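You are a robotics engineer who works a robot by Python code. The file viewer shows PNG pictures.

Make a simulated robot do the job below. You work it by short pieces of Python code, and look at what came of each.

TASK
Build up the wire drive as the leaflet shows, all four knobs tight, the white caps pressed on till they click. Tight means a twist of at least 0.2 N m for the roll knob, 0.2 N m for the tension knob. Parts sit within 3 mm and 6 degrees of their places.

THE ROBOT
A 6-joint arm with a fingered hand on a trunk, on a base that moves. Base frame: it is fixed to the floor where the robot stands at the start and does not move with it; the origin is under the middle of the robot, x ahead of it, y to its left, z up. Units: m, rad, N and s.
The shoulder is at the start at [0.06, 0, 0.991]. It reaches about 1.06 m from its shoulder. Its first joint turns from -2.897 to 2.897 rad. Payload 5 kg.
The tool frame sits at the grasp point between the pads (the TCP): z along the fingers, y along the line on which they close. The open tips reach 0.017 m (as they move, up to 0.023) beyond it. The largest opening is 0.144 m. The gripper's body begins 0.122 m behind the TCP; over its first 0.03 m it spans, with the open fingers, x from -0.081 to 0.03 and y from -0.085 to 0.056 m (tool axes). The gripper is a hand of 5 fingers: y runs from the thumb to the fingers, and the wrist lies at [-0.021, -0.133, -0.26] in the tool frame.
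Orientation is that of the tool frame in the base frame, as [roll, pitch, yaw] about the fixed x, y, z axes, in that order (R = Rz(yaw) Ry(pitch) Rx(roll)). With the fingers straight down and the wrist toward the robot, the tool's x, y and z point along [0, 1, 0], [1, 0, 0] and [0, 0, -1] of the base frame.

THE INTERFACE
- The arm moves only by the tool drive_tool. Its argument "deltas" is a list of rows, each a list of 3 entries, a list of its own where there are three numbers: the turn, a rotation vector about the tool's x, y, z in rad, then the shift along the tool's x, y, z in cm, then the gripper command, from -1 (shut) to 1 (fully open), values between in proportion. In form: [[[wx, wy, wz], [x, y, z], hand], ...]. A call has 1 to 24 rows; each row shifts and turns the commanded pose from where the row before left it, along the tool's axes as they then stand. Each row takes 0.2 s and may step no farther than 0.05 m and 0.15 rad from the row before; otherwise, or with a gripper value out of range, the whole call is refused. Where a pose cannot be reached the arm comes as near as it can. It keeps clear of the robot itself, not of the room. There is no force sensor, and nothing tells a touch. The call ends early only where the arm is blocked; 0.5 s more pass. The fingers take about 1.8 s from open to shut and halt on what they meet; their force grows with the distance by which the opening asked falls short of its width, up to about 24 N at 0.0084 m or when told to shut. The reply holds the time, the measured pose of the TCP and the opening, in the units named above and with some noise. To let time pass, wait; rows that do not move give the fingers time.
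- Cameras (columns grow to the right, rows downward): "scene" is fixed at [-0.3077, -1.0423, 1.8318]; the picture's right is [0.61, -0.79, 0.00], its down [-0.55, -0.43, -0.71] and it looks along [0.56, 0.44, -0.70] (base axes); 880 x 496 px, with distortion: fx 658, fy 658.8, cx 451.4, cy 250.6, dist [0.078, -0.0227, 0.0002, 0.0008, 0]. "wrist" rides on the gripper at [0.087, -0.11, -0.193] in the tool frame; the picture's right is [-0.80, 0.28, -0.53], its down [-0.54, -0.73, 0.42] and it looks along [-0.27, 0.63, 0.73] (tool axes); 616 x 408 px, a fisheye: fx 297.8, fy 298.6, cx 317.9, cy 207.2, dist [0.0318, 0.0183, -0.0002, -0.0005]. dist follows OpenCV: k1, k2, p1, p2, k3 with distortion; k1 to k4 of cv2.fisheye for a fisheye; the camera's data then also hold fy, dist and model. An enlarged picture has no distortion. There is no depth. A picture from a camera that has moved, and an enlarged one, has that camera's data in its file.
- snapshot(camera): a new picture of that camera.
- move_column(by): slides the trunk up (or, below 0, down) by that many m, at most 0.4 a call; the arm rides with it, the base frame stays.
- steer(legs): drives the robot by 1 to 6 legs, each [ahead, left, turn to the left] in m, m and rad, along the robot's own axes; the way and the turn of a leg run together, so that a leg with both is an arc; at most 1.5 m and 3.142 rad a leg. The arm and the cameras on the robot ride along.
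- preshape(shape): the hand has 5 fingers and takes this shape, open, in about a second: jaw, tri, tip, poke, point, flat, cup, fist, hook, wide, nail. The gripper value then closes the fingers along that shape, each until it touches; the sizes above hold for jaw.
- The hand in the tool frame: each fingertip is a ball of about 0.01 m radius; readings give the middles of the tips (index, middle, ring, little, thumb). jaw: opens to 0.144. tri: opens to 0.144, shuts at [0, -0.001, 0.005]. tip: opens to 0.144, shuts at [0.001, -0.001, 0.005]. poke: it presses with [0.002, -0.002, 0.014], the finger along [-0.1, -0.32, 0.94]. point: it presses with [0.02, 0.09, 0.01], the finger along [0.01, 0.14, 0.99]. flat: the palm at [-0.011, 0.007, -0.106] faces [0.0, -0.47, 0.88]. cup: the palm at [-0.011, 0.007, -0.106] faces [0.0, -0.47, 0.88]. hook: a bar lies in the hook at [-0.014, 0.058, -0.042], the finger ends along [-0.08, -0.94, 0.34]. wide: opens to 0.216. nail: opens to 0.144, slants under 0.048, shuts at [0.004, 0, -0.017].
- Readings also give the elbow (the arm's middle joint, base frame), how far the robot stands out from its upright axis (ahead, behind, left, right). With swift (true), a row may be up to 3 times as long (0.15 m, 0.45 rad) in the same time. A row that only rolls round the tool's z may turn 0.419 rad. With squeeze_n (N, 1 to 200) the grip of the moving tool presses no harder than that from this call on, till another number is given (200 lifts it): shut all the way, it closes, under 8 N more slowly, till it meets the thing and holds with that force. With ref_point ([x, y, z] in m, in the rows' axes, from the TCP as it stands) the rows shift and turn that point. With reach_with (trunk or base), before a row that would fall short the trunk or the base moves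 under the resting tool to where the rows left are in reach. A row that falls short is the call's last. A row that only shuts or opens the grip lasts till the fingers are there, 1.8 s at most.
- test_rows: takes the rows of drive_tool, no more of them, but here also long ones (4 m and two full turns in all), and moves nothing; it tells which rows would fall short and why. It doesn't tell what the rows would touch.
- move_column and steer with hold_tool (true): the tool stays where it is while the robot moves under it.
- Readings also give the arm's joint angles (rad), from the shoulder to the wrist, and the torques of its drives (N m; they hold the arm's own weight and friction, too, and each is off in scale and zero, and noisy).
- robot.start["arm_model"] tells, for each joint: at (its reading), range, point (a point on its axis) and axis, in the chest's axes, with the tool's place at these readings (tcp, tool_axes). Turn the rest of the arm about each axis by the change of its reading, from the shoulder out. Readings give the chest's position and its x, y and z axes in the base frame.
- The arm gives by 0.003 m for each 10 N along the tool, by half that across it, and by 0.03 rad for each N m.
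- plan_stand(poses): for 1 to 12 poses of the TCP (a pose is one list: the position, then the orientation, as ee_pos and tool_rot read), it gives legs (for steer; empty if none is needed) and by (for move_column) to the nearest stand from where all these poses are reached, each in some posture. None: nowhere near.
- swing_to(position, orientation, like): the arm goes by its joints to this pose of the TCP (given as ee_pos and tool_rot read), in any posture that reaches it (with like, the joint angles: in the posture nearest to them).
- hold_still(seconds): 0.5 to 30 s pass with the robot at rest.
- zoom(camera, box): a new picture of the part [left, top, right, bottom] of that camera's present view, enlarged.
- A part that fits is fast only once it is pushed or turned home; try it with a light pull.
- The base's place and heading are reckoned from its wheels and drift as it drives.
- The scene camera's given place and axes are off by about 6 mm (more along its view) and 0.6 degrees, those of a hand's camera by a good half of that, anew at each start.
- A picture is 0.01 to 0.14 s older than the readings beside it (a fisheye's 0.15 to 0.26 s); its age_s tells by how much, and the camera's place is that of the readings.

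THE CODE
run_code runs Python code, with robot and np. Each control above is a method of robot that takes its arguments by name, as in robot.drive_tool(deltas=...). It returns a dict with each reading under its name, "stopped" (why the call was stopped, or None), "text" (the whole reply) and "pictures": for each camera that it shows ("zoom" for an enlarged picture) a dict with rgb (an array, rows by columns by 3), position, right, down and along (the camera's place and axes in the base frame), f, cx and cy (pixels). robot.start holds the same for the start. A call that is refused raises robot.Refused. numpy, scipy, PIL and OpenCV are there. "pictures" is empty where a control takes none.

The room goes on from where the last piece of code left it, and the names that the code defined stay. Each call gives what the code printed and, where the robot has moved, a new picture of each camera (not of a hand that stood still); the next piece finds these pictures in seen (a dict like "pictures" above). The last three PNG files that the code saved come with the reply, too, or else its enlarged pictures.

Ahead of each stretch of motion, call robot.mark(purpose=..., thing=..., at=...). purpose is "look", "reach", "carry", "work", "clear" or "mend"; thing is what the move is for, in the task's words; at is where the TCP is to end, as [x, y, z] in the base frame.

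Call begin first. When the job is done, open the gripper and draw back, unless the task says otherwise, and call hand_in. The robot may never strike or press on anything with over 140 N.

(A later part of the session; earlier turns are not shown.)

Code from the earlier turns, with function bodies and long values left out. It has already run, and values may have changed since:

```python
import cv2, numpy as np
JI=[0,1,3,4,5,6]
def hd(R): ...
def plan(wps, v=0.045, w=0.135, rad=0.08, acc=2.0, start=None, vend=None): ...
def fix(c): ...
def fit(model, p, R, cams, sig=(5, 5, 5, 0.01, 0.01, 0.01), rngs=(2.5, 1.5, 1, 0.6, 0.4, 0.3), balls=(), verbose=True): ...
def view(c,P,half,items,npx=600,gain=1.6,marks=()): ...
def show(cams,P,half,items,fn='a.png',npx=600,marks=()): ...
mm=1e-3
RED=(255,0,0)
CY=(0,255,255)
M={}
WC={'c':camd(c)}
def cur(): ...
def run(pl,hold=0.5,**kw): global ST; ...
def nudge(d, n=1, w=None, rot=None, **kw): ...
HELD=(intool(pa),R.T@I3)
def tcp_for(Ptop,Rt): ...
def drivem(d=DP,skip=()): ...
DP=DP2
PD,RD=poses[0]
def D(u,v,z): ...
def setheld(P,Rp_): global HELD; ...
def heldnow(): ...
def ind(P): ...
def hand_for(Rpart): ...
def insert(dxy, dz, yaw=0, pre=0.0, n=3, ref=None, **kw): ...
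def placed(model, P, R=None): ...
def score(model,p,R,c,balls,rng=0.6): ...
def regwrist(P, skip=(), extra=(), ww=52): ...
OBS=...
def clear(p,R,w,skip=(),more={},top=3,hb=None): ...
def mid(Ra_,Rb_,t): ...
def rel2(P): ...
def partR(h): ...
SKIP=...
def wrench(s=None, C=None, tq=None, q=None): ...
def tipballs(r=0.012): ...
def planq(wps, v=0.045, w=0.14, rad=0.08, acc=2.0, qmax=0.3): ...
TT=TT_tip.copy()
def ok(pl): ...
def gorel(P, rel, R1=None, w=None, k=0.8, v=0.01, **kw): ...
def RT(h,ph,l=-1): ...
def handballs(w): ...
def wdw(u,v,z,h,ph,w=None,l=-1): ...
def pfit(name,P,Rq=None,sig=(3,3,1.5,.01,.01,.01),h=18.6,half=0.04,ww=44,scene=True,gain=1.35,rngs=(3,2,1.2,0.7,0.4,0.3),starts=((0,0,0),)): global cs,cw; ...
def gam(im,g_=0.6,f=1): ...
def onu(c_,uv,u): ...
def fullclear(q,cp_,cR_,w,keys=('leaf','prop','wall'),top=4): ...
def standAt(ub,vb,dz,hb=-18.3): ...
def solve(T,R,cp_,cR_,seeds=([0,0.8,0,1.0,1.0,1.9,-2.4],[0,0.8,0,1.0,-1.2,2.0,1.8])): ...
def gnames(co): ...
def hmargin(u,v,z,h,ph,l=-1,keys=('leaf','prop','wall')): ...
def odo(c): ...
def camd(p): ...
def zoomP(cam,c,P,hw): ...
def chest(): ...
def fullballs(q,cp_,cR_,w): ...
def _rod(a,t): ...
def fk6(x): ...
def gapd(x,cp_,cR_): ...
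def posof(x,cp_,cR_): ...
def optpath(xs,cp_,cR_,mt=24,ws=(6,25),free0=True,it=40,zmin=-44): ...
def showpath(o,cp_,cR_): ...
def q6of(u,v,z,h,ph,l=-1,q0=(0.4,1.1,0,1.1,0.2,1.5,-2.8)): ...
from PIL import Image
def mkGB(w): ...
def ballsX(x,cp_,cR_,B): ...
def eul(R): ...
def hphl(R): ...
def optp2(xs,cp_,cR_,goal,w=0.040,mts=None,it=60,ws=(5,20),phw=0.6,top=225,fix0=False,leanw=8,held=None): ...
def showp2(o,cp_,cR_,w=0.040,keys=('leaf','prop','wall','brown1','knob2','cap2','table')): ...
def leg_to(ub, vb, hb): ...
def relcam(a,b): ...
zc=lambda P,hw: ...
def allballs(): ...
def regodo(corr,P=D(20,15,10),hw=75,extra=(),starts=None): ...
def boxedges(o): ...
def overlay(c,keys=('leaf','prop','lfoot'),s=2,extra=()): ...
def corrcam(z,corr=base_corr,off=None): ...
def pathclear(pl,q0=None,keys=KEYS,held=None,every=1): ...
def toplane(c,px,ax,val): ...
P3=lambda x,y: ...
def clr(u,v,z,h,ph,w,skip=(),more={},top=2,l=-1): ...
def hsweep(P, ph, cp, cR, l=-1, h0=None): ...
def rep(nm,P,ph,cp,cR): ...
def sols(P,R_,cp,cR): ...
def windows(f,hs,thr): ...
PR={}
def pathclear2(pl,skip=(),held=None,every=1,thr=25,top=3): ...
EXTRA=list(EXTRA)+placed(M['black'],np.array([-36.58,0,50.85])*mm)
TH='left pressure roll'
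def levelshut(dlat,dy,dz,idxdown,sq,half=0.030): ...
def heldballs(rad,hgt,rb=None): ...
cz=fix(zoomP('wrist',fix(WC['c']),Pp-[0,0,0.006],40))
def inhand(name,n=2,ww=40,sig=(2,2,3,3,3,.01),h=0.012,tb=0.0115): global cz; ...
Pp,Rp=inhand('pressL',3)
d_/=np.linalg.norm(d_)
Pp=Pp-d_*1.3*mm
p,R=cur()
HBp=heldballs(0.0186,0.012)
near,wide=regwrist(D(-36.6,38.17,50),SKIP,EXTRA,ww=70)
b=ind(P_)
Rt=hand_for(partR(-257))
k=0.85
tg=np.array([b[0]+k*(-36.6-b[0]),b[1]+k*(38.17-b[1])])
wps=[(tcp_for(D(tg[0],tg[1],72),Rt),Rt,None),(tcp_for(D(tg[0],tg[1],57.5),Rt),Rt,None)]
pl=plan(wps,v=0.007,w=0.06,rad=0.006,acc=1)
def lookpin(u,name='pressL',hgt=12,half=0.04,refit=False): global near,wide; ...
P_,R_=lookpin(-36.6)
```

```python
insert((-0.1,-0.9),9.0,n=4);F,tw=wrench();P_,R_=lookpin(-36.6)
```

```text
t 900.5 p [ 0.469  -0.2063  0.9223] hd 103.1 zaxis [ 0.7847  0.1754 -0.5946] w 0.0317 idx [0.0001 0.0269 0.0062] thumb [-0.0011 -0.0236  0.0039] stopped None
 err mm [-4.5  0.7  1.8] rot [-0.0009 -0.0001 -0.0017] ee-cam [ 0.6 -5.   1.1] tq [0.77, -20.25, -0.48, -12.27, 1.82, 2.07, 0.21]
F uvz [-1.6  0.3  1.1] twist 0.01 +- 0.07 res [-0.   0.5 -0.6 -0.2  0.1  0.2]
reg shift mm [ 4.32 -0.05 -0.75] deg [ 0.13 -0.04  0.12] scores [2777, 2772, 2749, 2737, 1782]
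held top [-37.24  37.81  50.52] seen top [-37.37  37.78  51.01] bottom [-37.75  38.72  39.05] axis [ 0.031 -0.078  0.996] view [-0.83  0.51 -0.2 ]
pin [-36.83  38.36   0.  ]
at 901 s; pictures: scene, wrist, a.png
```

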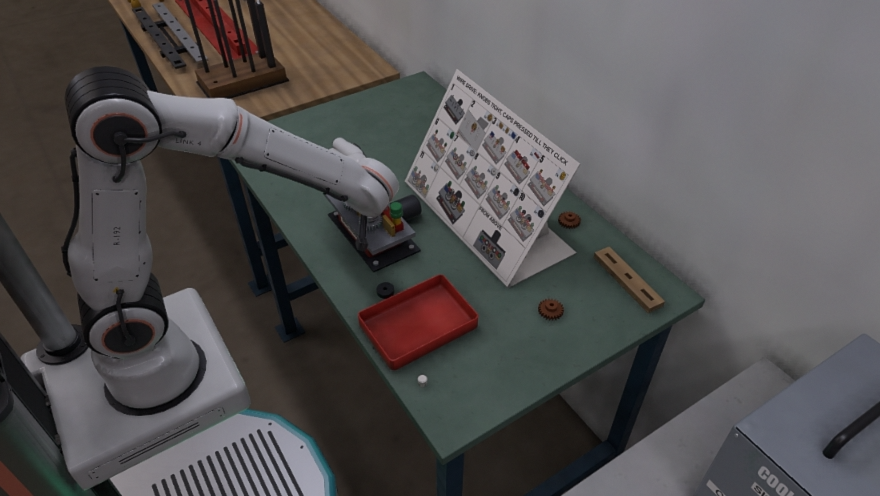

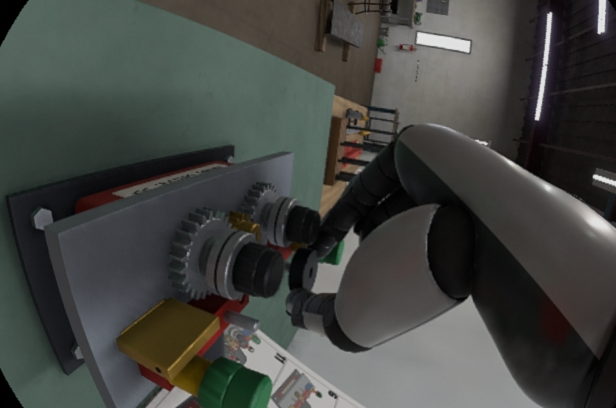

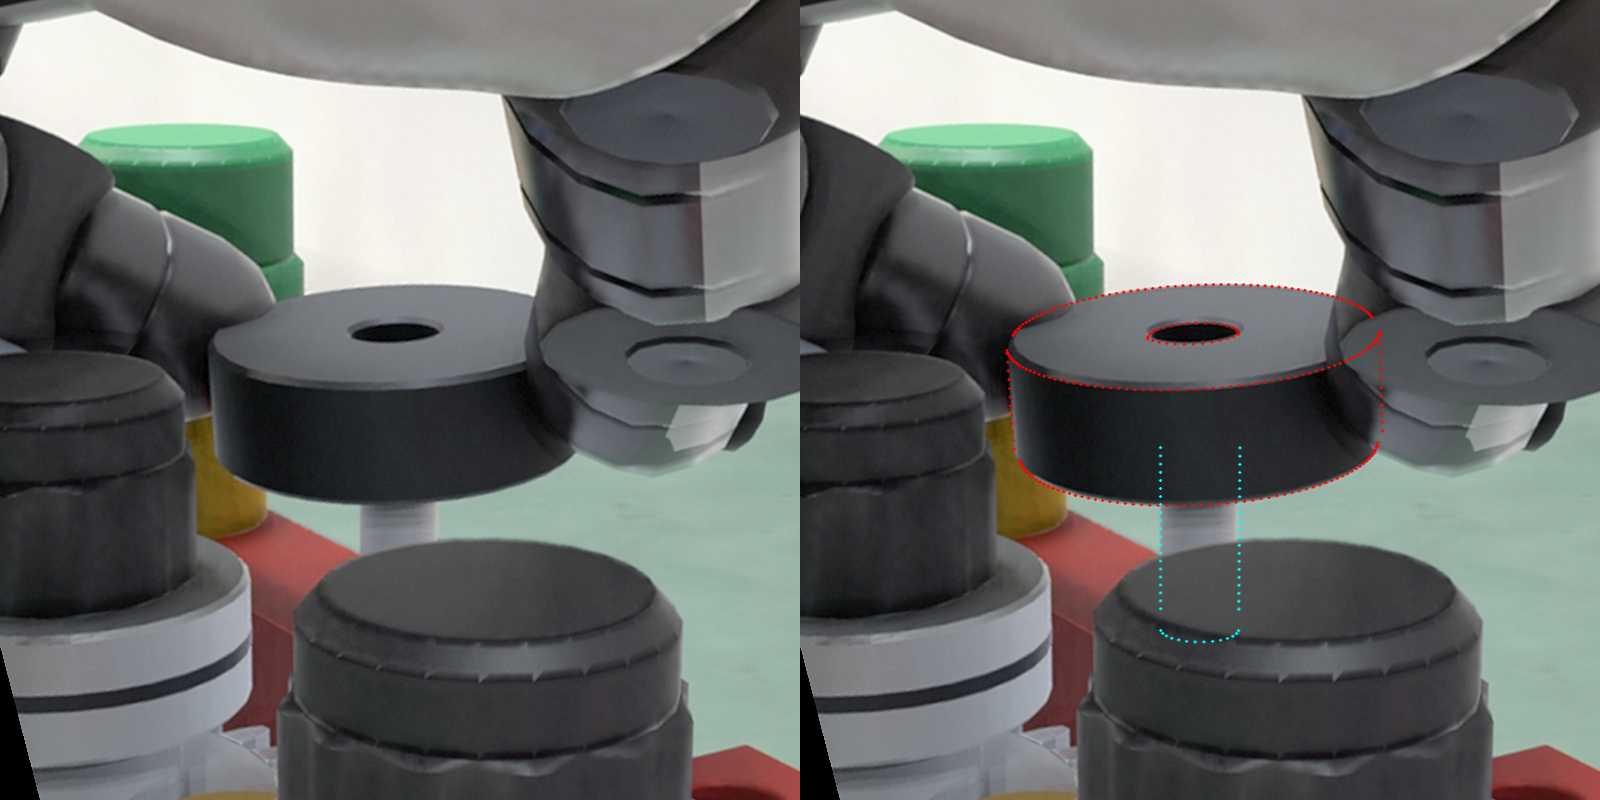

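```python
insert((-0.45,0.95),4.5,n=3);F,tw=wrench();P_,R_=lookpin(-36.6)
p,R=cur();print(clear(p,R,0.032,skip=('apL','knob2','rL','rR'),hb=handballs),clear(p,R,0.041,skip=('apL','knob2','rL','rR'),hb=handballs))
```

```text
t 902.3 p [ 0.4703 -0.2056  0.9169] hd 103.0 zaxis [ 0.7839  0.1736 -0.5961] w 0.0317 idx [0.0001 0.0269 0.0062] thumb [ 0.0002 -0.0242  0.0044] stopped None
 err mm [-4.1  0.6 -0.2] rot [-0.0028  0.0026 -0.004 ] ee-cam [-0.9 -4.6 -0.4] tq [-0.38, -21.6, -0.46, -12.13, 1.96, 2.71, 0.12]
F uvz [ 0.   1.3 -0.5] twist -0.09 +- 0.07 res [-0.1 -0.3  0.1  0.  -0.1  0. ]
reg shift mm [ 3.77  0.32 -0.91] deg [ 0.07 -0.26  0.21] scores [2755, 2744, 2713, 2695, 1999]
held top [-38.57  38.17  45.42] seen top [-38.36  38.3   44.86] bottom [-38.65  38.82  32.87] axis [ 0.025 -0.043  0.999] view [-0.84  0.51 -0.2 ]
pin [-36.51  38.31   0.  ]
[(0.6, 'idx', 'bkL'), (1.3, 'idx', 'gL'), (3.9, 'idx', 'kL')] [(0.4, 'idx', 'gL'), (1.9, 'idx', 'kL'), (3.7, 'idx', 'bkL')]
at 902 s; pictures: scene, wrist, a.png
```

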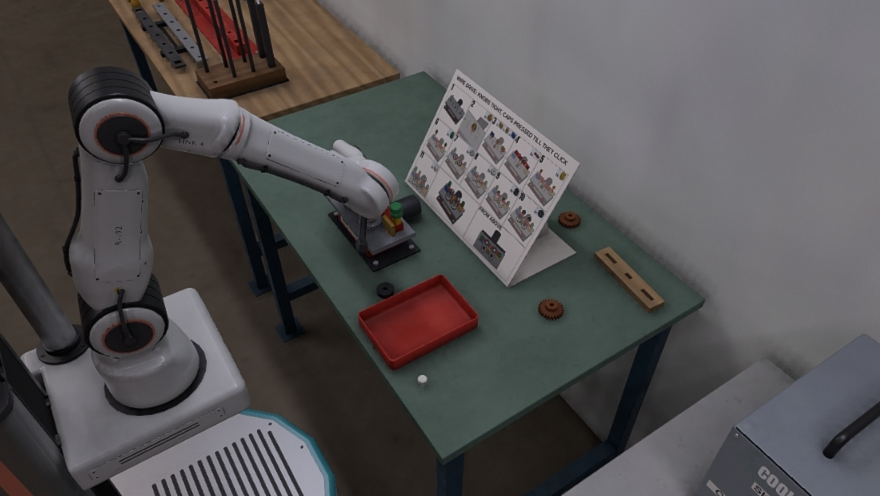

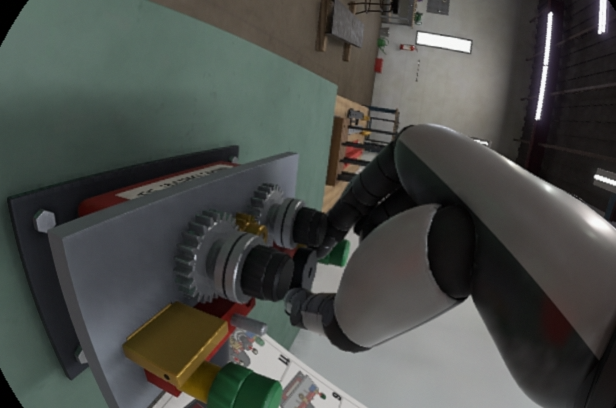

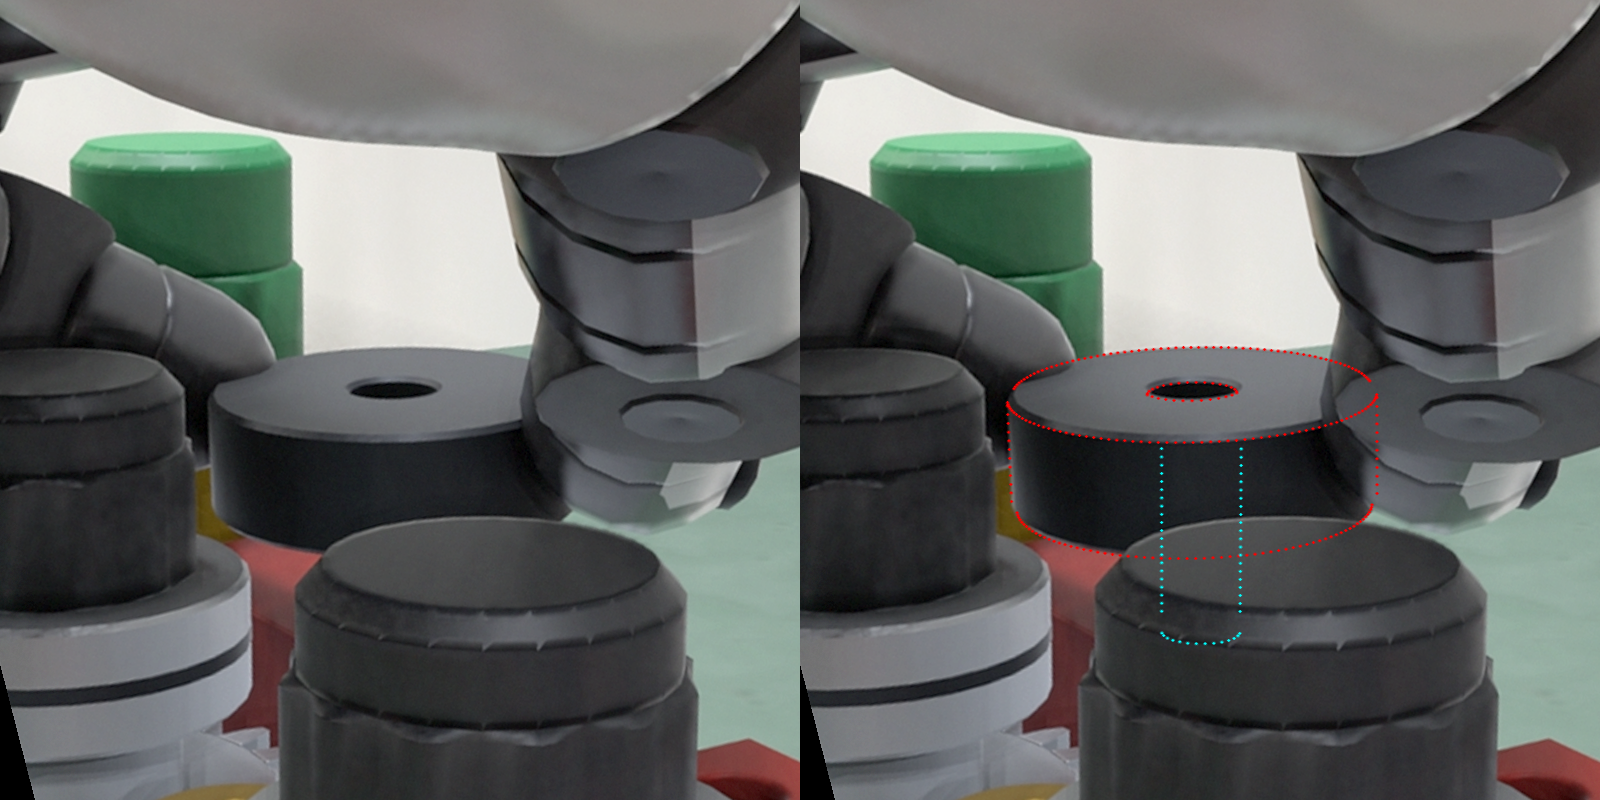

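```python
robot.mark(purpose='clear',thing=TH,at=list(map(float,cur()[0]+[0,0,0.04])))
nudge([0,0,0.0006],1,w=0.041,hold=0.5);wrench()
near,wide=regwrist(D(-36.6,38.17,35),SKIP,EXTRA,ww=60)
Image.fromarray(np.hstack([view(near,D(-36.6,38.17,35),0.04,[],800,gain=1.8),view(near,D(-36.6,38.17,35),0.04,[(M['pressL'],D(-36.6,38.17,31.7),RD,RED)],800,gain=1.8)])).save('a.png')
```

```text
t 904.3 p [ 0.4698 -0.2054  0.9184] hd 103.1 zaxis [ 0.783   0.1758 -0.5966] w 0.042 idx [0.0007 0.0312 0.0056] thumb [-0.0002 -0.0323  0.0032] stopped None
 err mm [-4.3 -0.   1.9] rot [-0.0007  0.0053 -0.0012] ee-cam [ 0.1 -5.8  0.3] tq [0.06, -21.29, -0.81, -12.56, 2.06, 2.5, 0.12]
F uvz [-0.5  0.4 -0.3] twist -0.05 +- 0.07 res [-0.   0.1 -0.3 -0.1  0.   0.1]
reg shift mm [ 4.51 -0.28 -1.4 ] deg [ 0.03 -0.11  0.03] scores [2967, 2965, 2964, 2831, 1992]
at 904 s; pictures: scene, wrist, a.png
```

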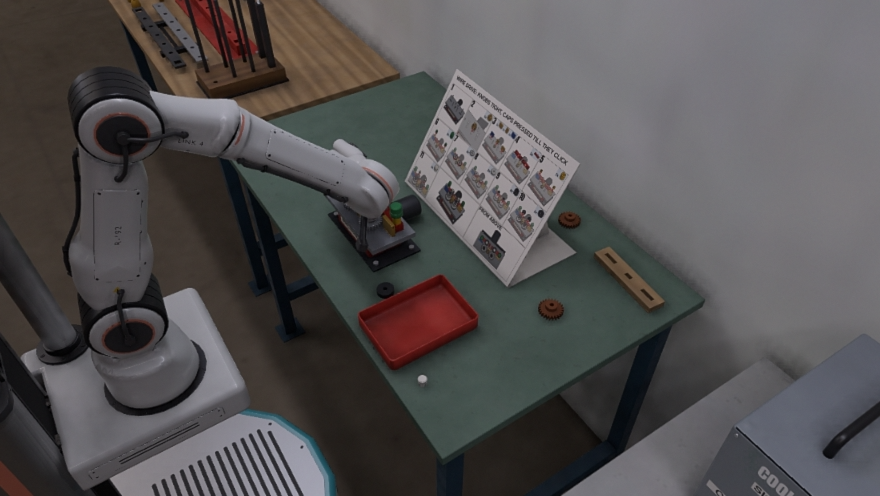

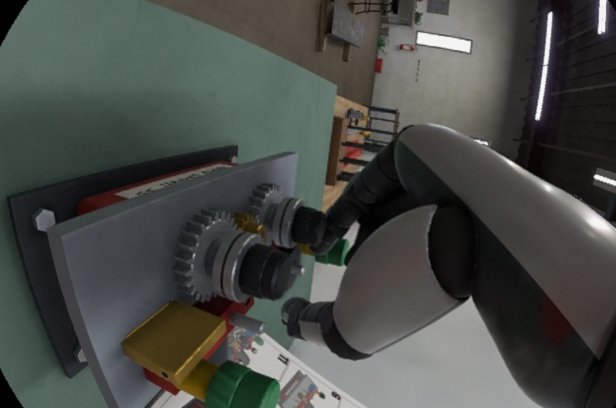

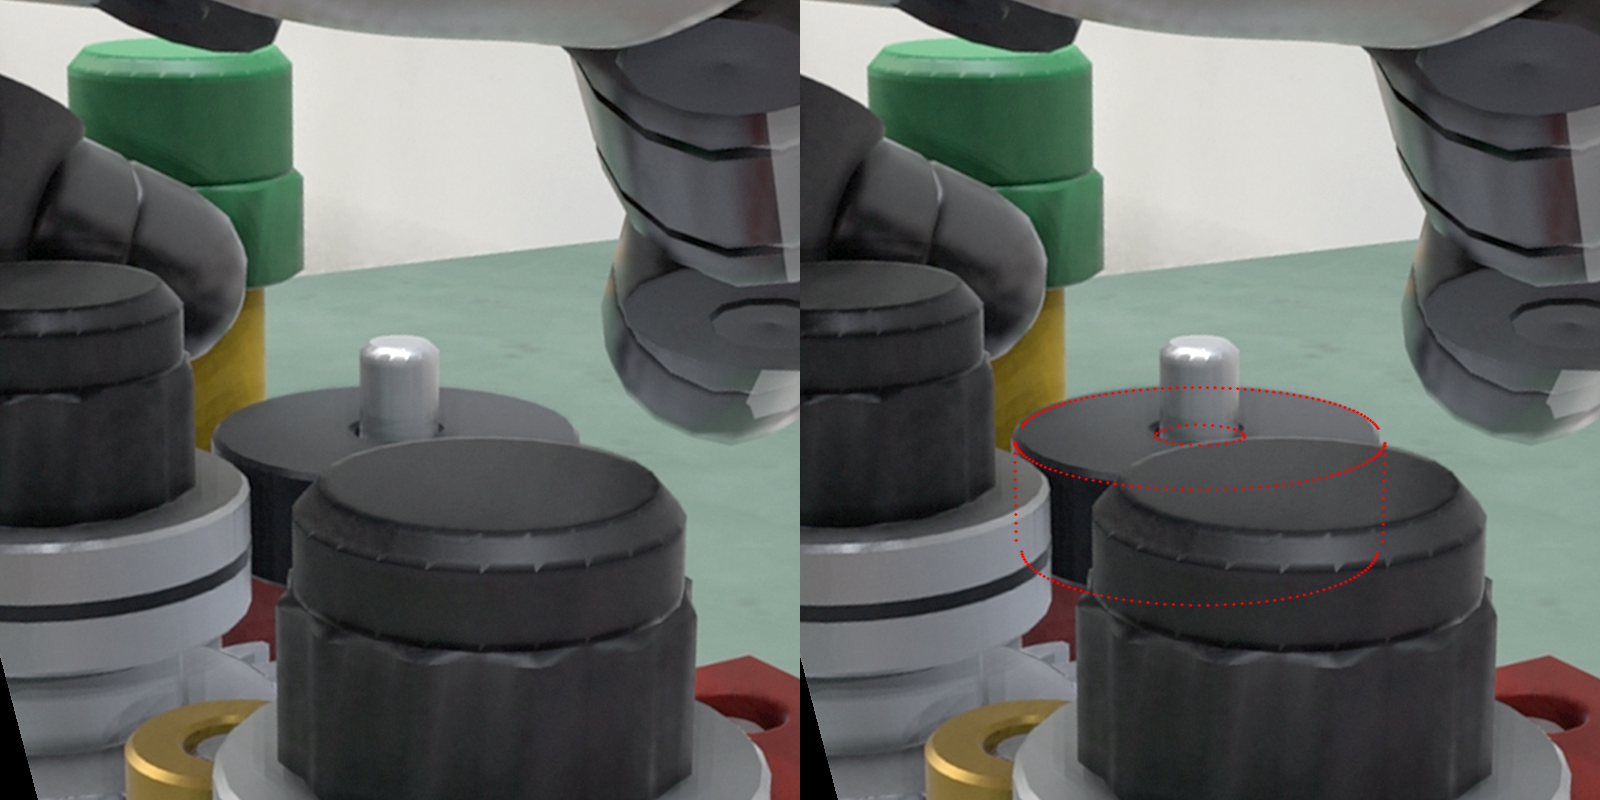

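```python
OBS['prL']=('c',-36.6,38.17,18.55,19.7,31.7);ALLK=[k for k in OBS if k not in('knob2','rL','rR','tL','tR','press2')]
EXTRA=list(EXTRA)+placed(M['press'][:2],np.array([-36.6,38.17,31.7])*mm)
cp_,cR_=chest()
for du,ph in [(0,30),(0,34),(0,38),(-8,42),(-15,46),(-20,50),(-25,50),(-25,52),(-30,53)]:
    print(du,ph,[(h,)+tuple(clr(173.8+du,-46.2,-59.5,h,ph,0.045 if du==0 else 0.036,skip=('press1','table','press2'),top=1)[0]) for h in (-210,-204,-198,-192)])
print([q[JI].round(2).tolist() for q in sols(D(149,-46,-60),RT(-200,52),cp_,cR_)]);print(OBS['tray'])
```

```text
0 30 [(-210, 5.3, 'thumb', 'tray'), (-204, 8.6, 'thumb', 'tray'), (-198, 9.3, 'idx', 'tray'), (-192, 5.9, 'idx', 'tray')]
0 34 [(-210, 2.8, 'thumb', 'tray'), (-204, 6.0, 'thumb', 'tray'), (-198, 6.4, 'idx', 'tray'), (-192, 3.2, 'idx', 'tray')]
0 38 [(-210, 0.2, 'thumb', 'tray'), (-204, 3.4, 'thumb', 'tray'), (-198, 3.6, 'idx', 'tray'), (-192, 0.4, 'idx', 'tray')]
-8 42 [(-210, 3.6, 'thumb', 'tray'), (-204, 6.3, 'thumb', 'tray'), (-198, 5.3, 'idx', 'tray'), (-192, 2.7, 'idx', 'tray')]
-15 46 [(-210, 5.1, 'thumb', 'tray'), (-204, 7.5, 'thumb', 'tray'), (-198, 5.9, 'idx', 'tray'), (-192, 3.2, 'idx', 'tray')]
-20 50 [(-210, 4.4, 'thumb', 'tray'), (-204, 6.9, 'thumb', 'tray'), (-198, 4.5, 'idx', 'tray'), (-192, 2.6, 'idx', 'tray')]
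-25 50 [(-210, 7.2, 'thumb', 'tray'), (-204, 9.7, 'idx', 'tray'), (-198, 7.4, 'idx', 'tray'), (-192, 4.8, 'idx', 'tray')]
-25 52 [(-210, 5.2, 'thumb', 'tray'), (-204, 7.3, 'idx', 'tray'), (-198, 5.1, 'idx', 'tray'), (-192, 2.7, 'idx', 'tray')]
-30 53 [(-210, 7.1, 'thumb', 'tray'), (-204, 8.5, 'idx', 'tray'), (-198, 6.2, 'idx', 'tray'), (-192, 4.1, 'idx', 'tray')]
[[0.35, 0.78, 1.46, -0.49, 2.4, 1.48]]
('b', array([283.25  , -32.5   , -54.0686]), array([ 70.25, 100.  ,  15.25]))
at 904 s; pictures: none, as the robot has not moved
```

```python
p,R=cur();T0=ind(p+R@TT)
wps=[(p+RD@np.array([0.5,-0.5,14])*mm,R,0.037),(p+RD@np.array([2,-2,48])*mm,R,None),wdw(60,-10,100,-232,42,w=0.044),wdw(165,-46,60,-206,33,w=0.048),wdw(171,-46,-28,-202,32)]
pl=planq(wps,v=0.028,w=0.12,rad=0.022);q=pathclear2(pl);assert ok(pl)
TH='right pressure roll';robot.mark(purpose='reach',thing=TH,at=list(map(float,PR['press1'])))
run(pl,hold=0.5)
Pp,_=pfit('pressL',PR['press1'],np.eye(3),sig=(3,3,3,.01,.01,.01),h=12,half=0.05,ww=60,starts=((0,0,0),(3,0,0),(-3,0,0),(0,3,0),(0,-3,0),(0,0,3),(0,0,-3)));print((Pp-PR['press1'])*1e3)
```

```text
0 [-37.  39.  50.] [104.  53.   1.] [0.11 0.18 2.1  0.89 1.34 2.57] dq0.02  kL:3idx bkL:7idx gL:8idx
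1 [-36.  39.  70.] [104.  53.   1.] [0.11 0.14 2.09 0.86 1.36 2.61] dq0.04  kL:4inai bkL:18idx slL:25inai
2 [-27.  34.  90.] [105.  53.   1.] [0.13 0.11 2.07 0.8  1.41 2.64] dq0.06  kL:23inai
3 [-11.  25.  94.] [111.  50.   1.] [0.17 0.15 1.98 0.62 1.57 2.62] dq0.18  
4 [11. 15. 96.] [116.  48.   1.] [0.21 0.2  1.9  0.45 1.73 2.56] dq0.17  
5 [33.  4. 98.] [122.  45.   0.] [0.24 0.24 1.81 0.28 1.9  2.48] dq0.17  
6 [55. -7. 98.] [127.  43.  -1.] [0.26 0.3  1.72 0.1  2.06 2.38] dq0.17  kR:24thum
7 [ 78. -16.  93.] [133.  40.  -1.] [ 0.27  0.35  1.65 -0.06  2.19  2.25] dq0.17  kR:20tnai
8 [102. -24.  84.] [139.  38.  -0.] [ 0.28  0.39  1.59 -0.22  2.3   2.12] dq0.16  kR:24tnai
9 [125. -32.  75.] [144.  36.  -0.] [ 0.29  0.44  1.54 -0.39  2.4   1.98] dq0.16  
10 [148. -40.  66.] [150.  34.  -1.] [ 0.29  0.48  1.49 -0.55  2.49  1.84] dq0.16  
11 [164. -45.  50.] [154.  33.  -1.] [ 0.29  0.51  1.47 -0.64  2.51  1.77] dq0.09  
12 [167. -46.  24.] [156.  33.  -1.] [ 0.29  0.54  1.49 -0.6   2.42  1.8 ] dq0.08  
13 [169. -46.  -2.] [157.  32.  -1.] [ 0.29  0.58  1.5  -0.57  2.35  1.83] dq0.08  
14 [171. -46. -21.] [158.  32.  -1.] [ 0.28  0.6   1.51 -0.55  2.29  1.84] dq0.05  
15 [171. -46. -28.] [158.  32.  -1.] [ 0.28  0.61  1.51 -0.54  2.27  1.85] dq0.02  press1:24idx
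rows 16 ikerr 0.0000 maxdq 0.18 sv 0.070 q4 1.47..2.10 q [ 0.28  0.61  0.    1.51 -0.54  2.27  1.85] leaf ('wrist', np.float64(0.148))
every row is in reach
t 908.5 p [ 0.3266 -0.3789  0.8465] hd 158.1 zaxis [ 0.188   0.4993 -0.8458] w 0.0484 idx [0.0002 0.0349 0.006 ] thumb [-0.0004 -0.0363  0.0035] stopped None
 err mm [-3.  -0.7  0.2] rot [ 0.0036 -0.0019 -0.0081] ee-cam [-0.4 -4.4  0.1] tq [-0.32, -29.7, -0.57, -10.78, 0.45, 2.11, 0.11]
[174, 175, 174, 150, 175, 128, 174] [ 0.331  -0.3776  0.8133] rel [ -0.95  -2.68 -28.72] axis [-0.  0.  1.]
tip heights [40.5, 41.9] in hand [15.19 -4.09 29.57] [-0.5333  0.0144 -0.8458]
[0.9647 1.6089 0.5456]
at 908 s; pictures: scene, wrist, a.png
```

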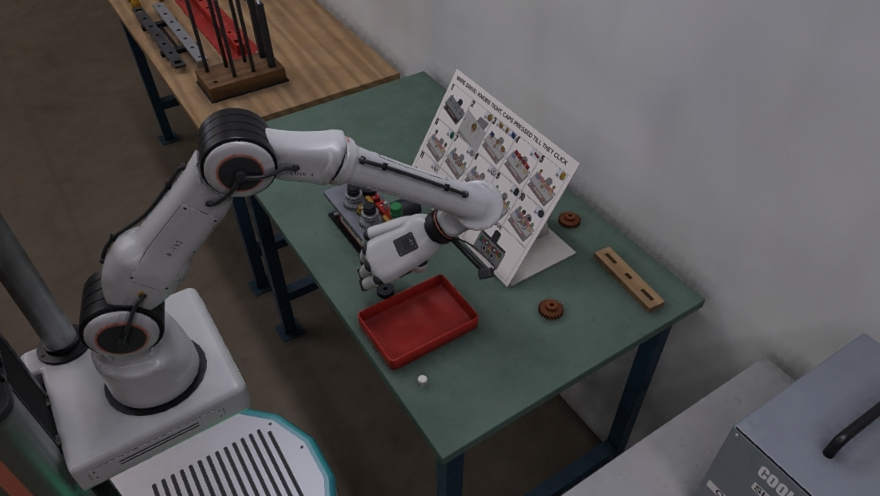

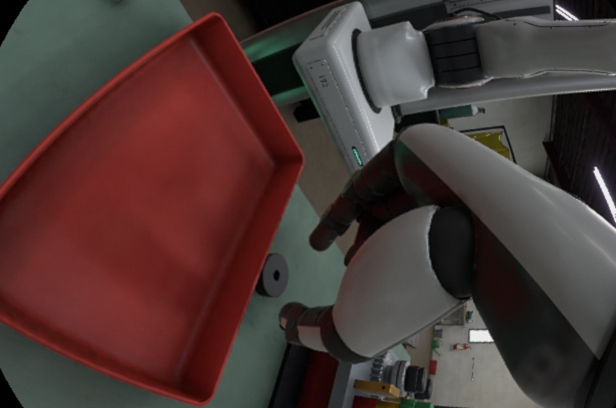

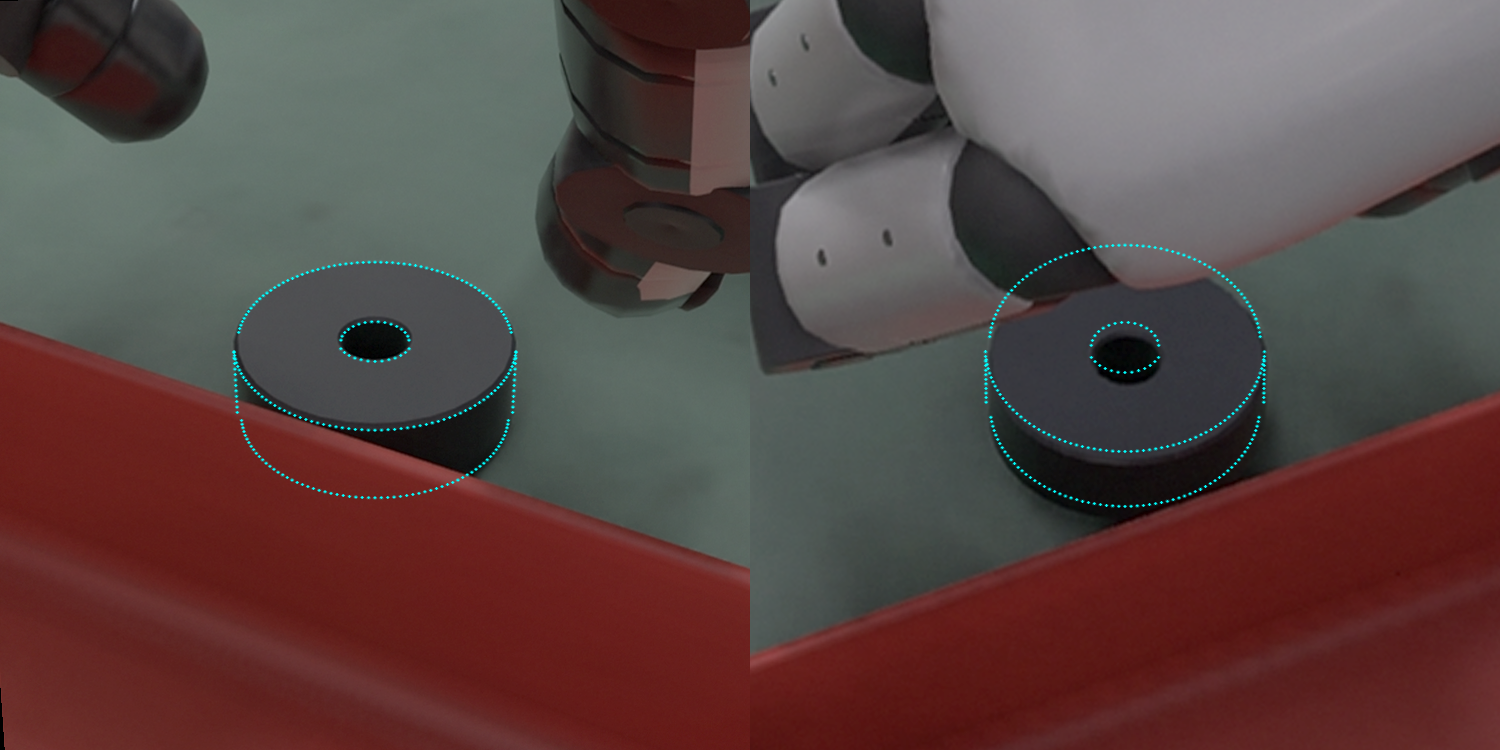

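```python
gorel(Pp,(-0.3,-1.0,1.2),RT(-202,33,-0.7),w=0.046,k=0.85,v=0.011);wrench()
Pp,_=pfit('pressL',Pp,np.eye(3),sig=(2,2,2,.01,.01,.01),h=12,half=0.05,ww=64,starts=((0,0,0),(2,0,0),(-2,0,0),(0,2,0),(0,-2,0)))
```

```text
t 910.8 p [ 0.3261 -0.379   0.8181] hd 158.6 zaxis [ 0.1879  0.5046 -0.8427] w 0.0474 idx [0.001  0.0342 0.0054] thumb [-0.0003 -0.0345  0.0044] stopped None
 err mm [-2.  -0.   1.5] rot [-0.0068  0.0032  0.0041] ee-cam [-1.4 -3.6  0.3] tq [-0.06, -29.55, -0.48, -10.39, 0.41, 2.18, 0.08]
F uvz [0.1 0.2 0.4] twist -0.02 +- 0.05 res [ 0.2  0.2  0.   0.1  0.  -0.1]
[107, 107, 108, 107, 107] [ 0.3301 -0.3772  0.8132] rel [-1.17 -2.11 -0.43] axis [0. 0. 1.]
tip heights [12.1, 12.9] in hand [-0.07 -3.11  5.78] [-0.5383  0.0107 -0.8427]
at 911 s; pictures: scene, wrist, a.png
```

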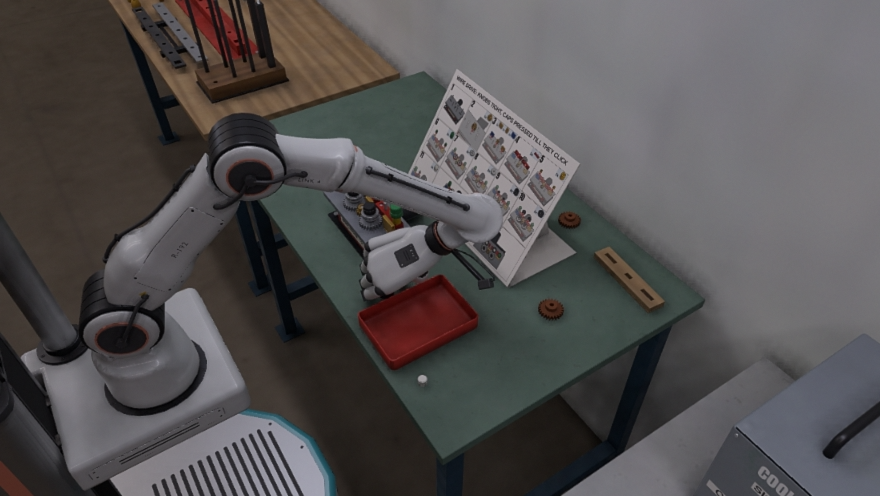

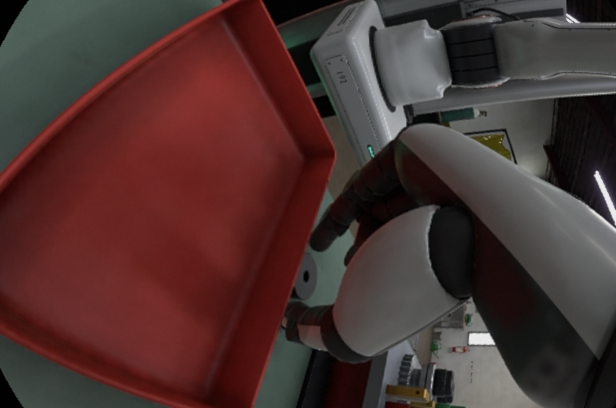

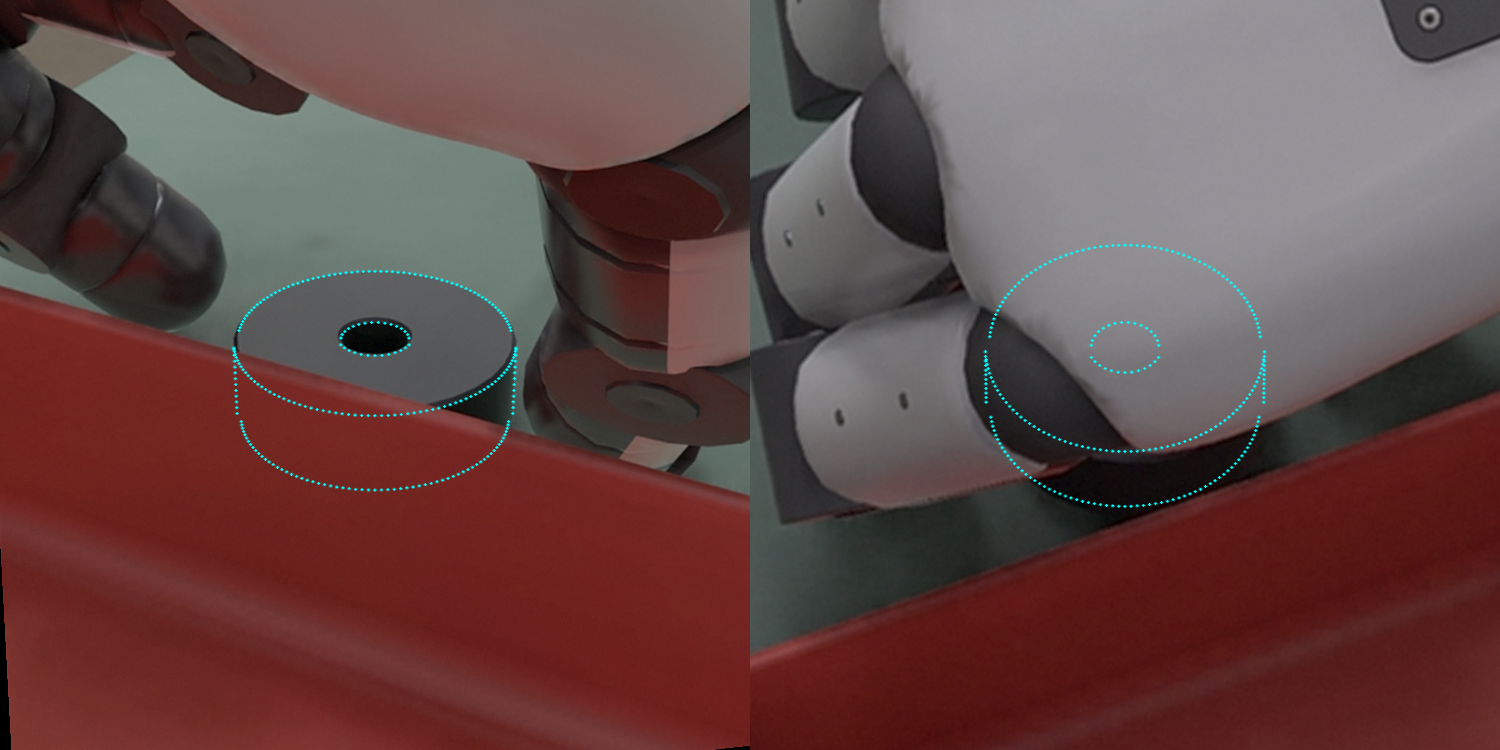

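```python
levelshut(-0.8,-1.8,-2.8,0,4);wrench()
Pp,Rp=pfit('pressL',Pp,np.eye(3),sig=(1.5,1.5,1.5,1,1,.01),h=12,half=0.05,ww=64,scene=False,starts=((0,0,0),(2,0,0),(-2,0,0),(0,2,0),(0,-2,0)));setheld(Pp,Rp)
```

```text
t 912.1 p [ 0.3267 -0.3776  0.8171] hd 158.6 zaxis [ 0.1883  0.5067 -0.8413] w 0.0303 idx [0.0003 0.0256 0.0059] thumb [-0.0004 -0.0286  0.0037] stopped None
 err mm [-1.4  1.3  1.8] rot [ 0.0027 -0.0001 -0.0005] ee-cam [-0.4 -5.  -0.4] tq [-0.17, -27.25, -0.5, -10.05, 0.01, 1.34, 0.16]
F uvz [-0.2 -0.8  5.5] twist -0.07 +- 0.05 res [-0.6  0.6 -0.8 -0.4  0.3  0.3]
[86, 84, 87, 82, 83] [ 0.3305 -0.3762  0.8137] rel [-0.73 -2.1   1.07] axis [0.003 0.007 1.   ]
tip heights [10.5, 12.1] in hand [-0.51 -3.09  4.27] [-0.5469  0.0113 -0.8371]
at 912 s; pictures: scene, wrist, a.png
```

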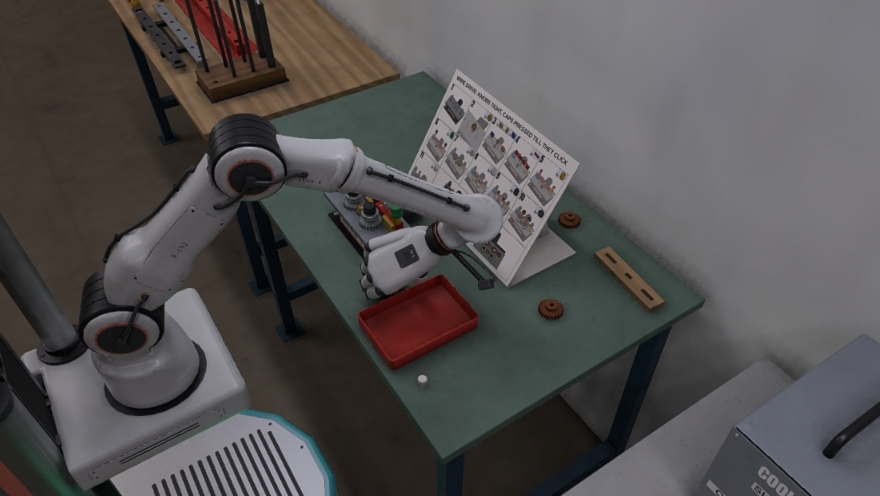

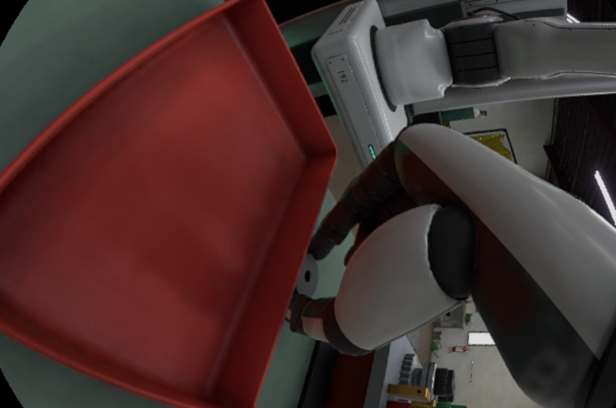

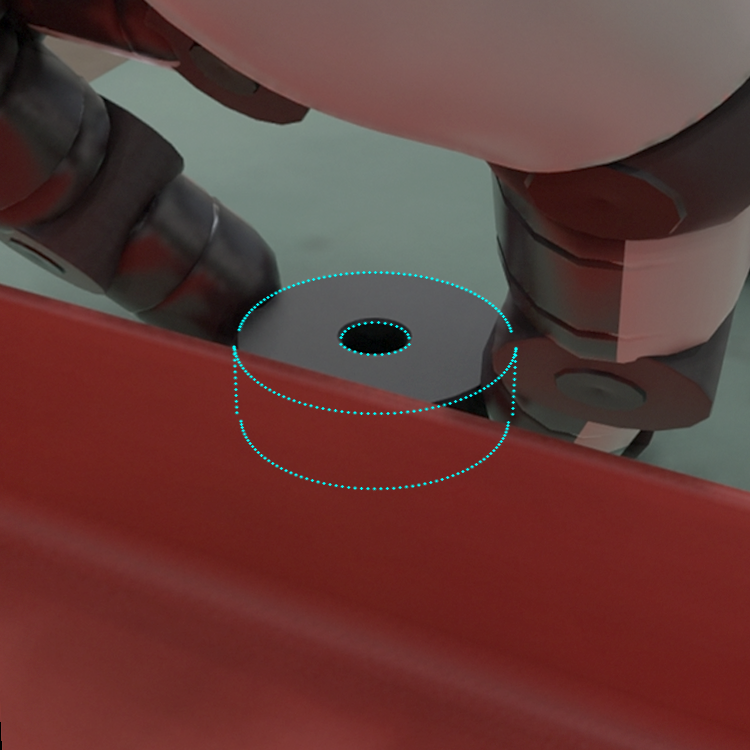

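```python
p,R=cur();T0=ind(p+R@TT);h0=hd(R);print(T0,hphl(R))
wps=[wdw(T0[0]-5,T0[1],T0[2]+0.2,h0,34,l=-0.7),wdw(T0[0]-20,T0[1]+0.5,T0[2]-0.5,h0-1,43,l=-0.3),wdw(T0[0]-32,T0[1]+1,T0[2]-2.2,h0-2,51.5,l=0.4)]
pl=plan(wps,v=0.006,w=0.055,rad=0.005,acc=1.5);q=pathclear2(pl,skip=['press1'],held=(0.034,None));assert ok(pl)
robot.mark(purpose='work',thing=TH,at=list(map(float,pl['P'][-1])))
run(pl,hold=0.5);wrench()
P_=D(T0[0]-32+(ind(Pp)-T0)[0],T0[1]+1+(ind(Pp)-T0)[1],ind(Pp)[2])
Pp,Rp=pfit('pressL',P_,np.eye(3),sig=(2,2,1.5,2,2,.01),h=12,half=0.05,ww=64,starts=((0,0,0),(2,0,0),(-2,0,0),(0,2,0),(0,-2,0)))
```

```text
[171.3533 -48.8396 -57.1843] [158.1574  32.7141  -0.7887]
0 [170. -49. -57.] [158.  33.  -1.] [ 0.29  0.65  1.54 -0.48  2.18  1.87] dq0.01  table:3inai tray:14thum
1 [165. -49. -57.] [159.  35.  -1.] [ 0.29  0.65  1.54 -0.47  2.19  1.85] dq0.02  table:3idx tray:16thum
2 [161. -49. -57.] [158.  37.  -1.] [ 0.3   0.66  1.54 -0.45  2.2   1.81] dq0.04  table:2idx tray:16idx
3 [156. -49. -57.] [158.  40.  -0.] [ 0.31  0.68  1.54 -0.43  2.22  1.77] dq0.04  table:2idx tray:17idx
4 [152. -48. -58.] [158.  43.  -0.] [ 0.32  0.69  1.55 -0.41  2.23  1.73] dq0.04  table:2idx tray:18idx
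5 [148. -48. -58.] [157.  45.  -0.] [ 0.33  0.7   1.55 -0.39  2.24  1.69] dq0.04  table:1idx tray:18thum
6 [144. -48. -59.] [157.  48.   0.] [ 0.35  0.71  1.55 -0.38  2.26  1.65] dq0.04  table:1idx tray:16thum
7 [141. -48. -59.] [157.  51.   0.] [ 0.36  0.73  1.55 -0.36  2.27  1.61] dq0.04  table:0idx tray:14idx foot:23thum
8 [139. -48. -59.] [157.  52.   0.] [ 0.36  0.73  1.55 -0.35  2.28  1.59] dq0.01  table:-0idx tray:13idx foot:22thum
rows 9 ikerr 0.0000 maxdq 0.04 sv 0.089 q4 1.54..1.55 q [ 0.36  0.73  0.    1.55 -0.35  2.28  1.59] leaf ('wrist', np.float64(0.126))
every row is in reach
t 914.7 p [ 0.3359 -0.3509  0.814 ] hd 156.3 zaxis [ 0.3165  0.7181 -0.6198] w 0.0289 idx [-0.0005  0.024   0.0062] thumb [-0.0009 -0.0278  0.0039] stopped None
 err mm [-1.1 -2.3 -0.1] rot [0.0044 0.0013 0.0002] ee-cam [ 0.9 -3.3  1.4] tq [-1.43, -26.53, -0.43, -7.57, 0.42, 1.34, 0.31]
F uvz [ 3.  -0.5  9.7] twist -0.03 +- 0.06 res [ 0.2 -0.4  0.5  0.2 -0.2 -0.1]
[29, 28, 32, 29, 31] [ 0.339  -0.3457  0.8151] rel [-2.69  0.32  4.64] axis [ 0.008 -0.004  1.   ]
tip heights [7.2, 9.5] in hand [-4.61 -0.69  4.03] [-0.7844 -0.0105 -0.6202]
at 915 s; pictures: scene, wrist, a.png
```

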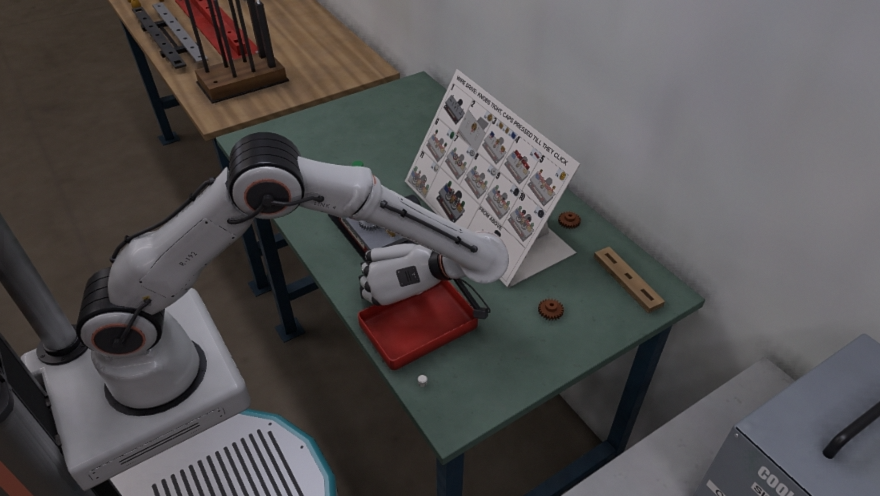

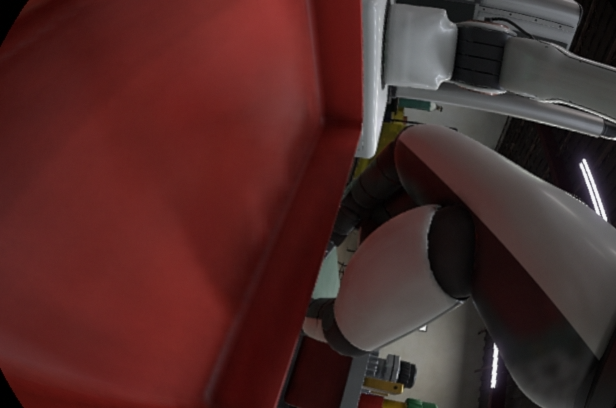

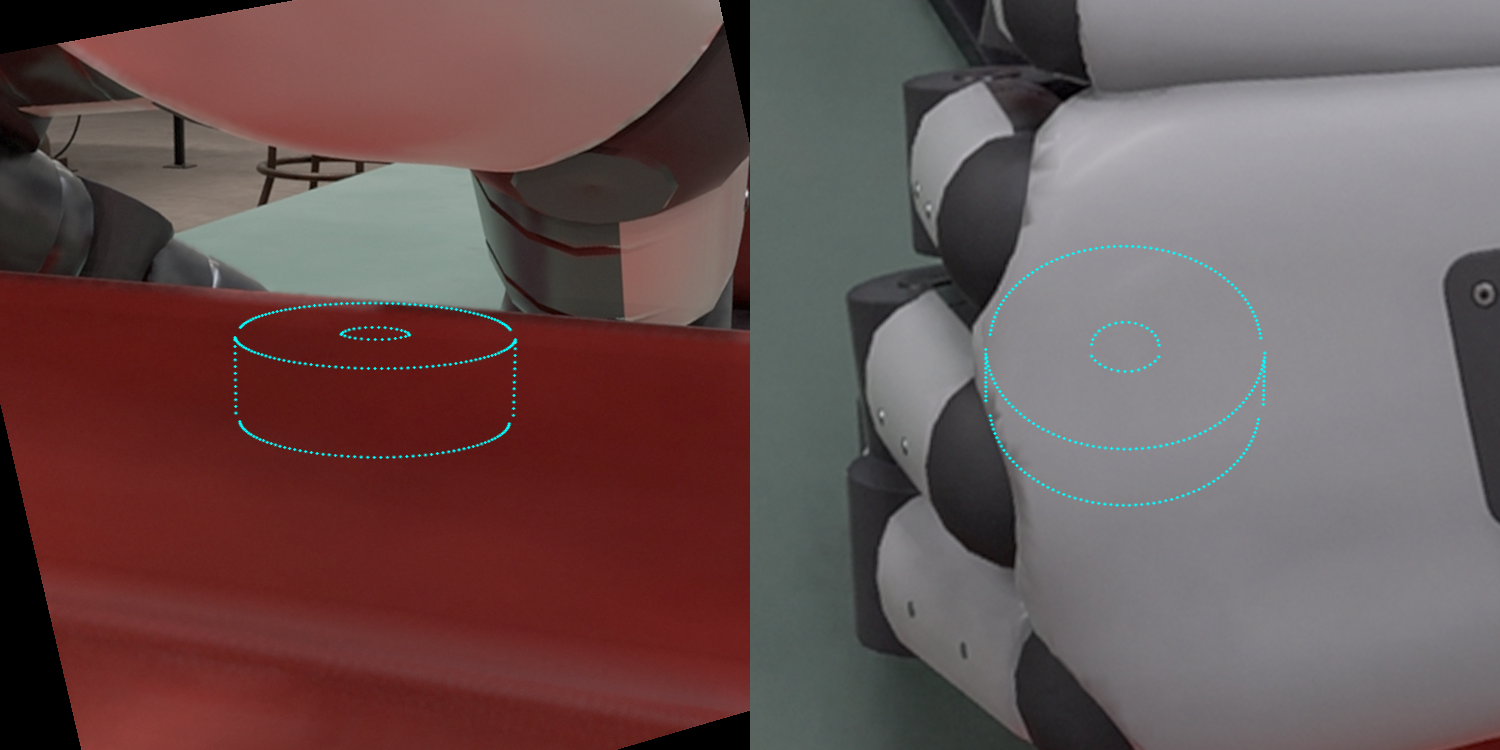

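```python
p,R=cur();HELD=(np.array([-1.5,-2.5,2.4])*mm,R.T@np.eye(3))
robot.mark(purpose='carry',thing=TH,at=list(map(float,D(36.6,38.17,45))))
pl=plan([(p+[0,0,0.028],R,None)],v=0.007,acc=1.5);pl['rows']=[[[0,0,0],(100*R.T@RD@np.array([0.8,0,0.8])*mm).tolist(),-1],[[0,0,0],[0,0,0],-1]]+pl['rows']
run(pl,hold=0.5,squeeze_n=10);wrench()
P_,R_=heldnow();Pp,Rp=pfit('pressL',P_,R_,sig=(3,3,3,4,4,.01),h=12,half=0.045,ww=60,scene=False,starts=((0,0,0),(0,0,-2),(0,0,2),(2,0,0),(-2,0,0)));setheld(Pp,Rp)
```

```text
t 917.2 p [ 0.3367 -0.349   0.8381] hd 156.2 zaxis [ 0.3181  0.7168 -0.6205] w 0.027 idx [-0.0005  0.024   0.0062] thumb [-0.0004 -0.027   0.0045] stopped None
 err mm [ 0.8  1.9 -3.9] rot [-0.0011 -0.0002 -0.002 ] ee-cam [ 0.5 -3.7  0.9] tq [0.02, -30.35, -0.42, -9.91, 0.98, 2.66, 0.11]
F uvz [ 0.   0.  -0.5] twist 0.02 +- 0.06 res [ 0.3 -0.   0.4  0.2 -0.1 -0.1]
[183, 183, 66, 182, 184] [ 0.34   -0.3482  0.8358] rel [ 1.26 -1.7   1.17] axis [-0.011 -0.063  0.998]
tip heights [10.3, 12.2] in hand [ 0.56 -2.71  3.09] [-0.7444 -0.0172 -0.6676]
at 917 s; pictures: scene, wrist, a.png
```

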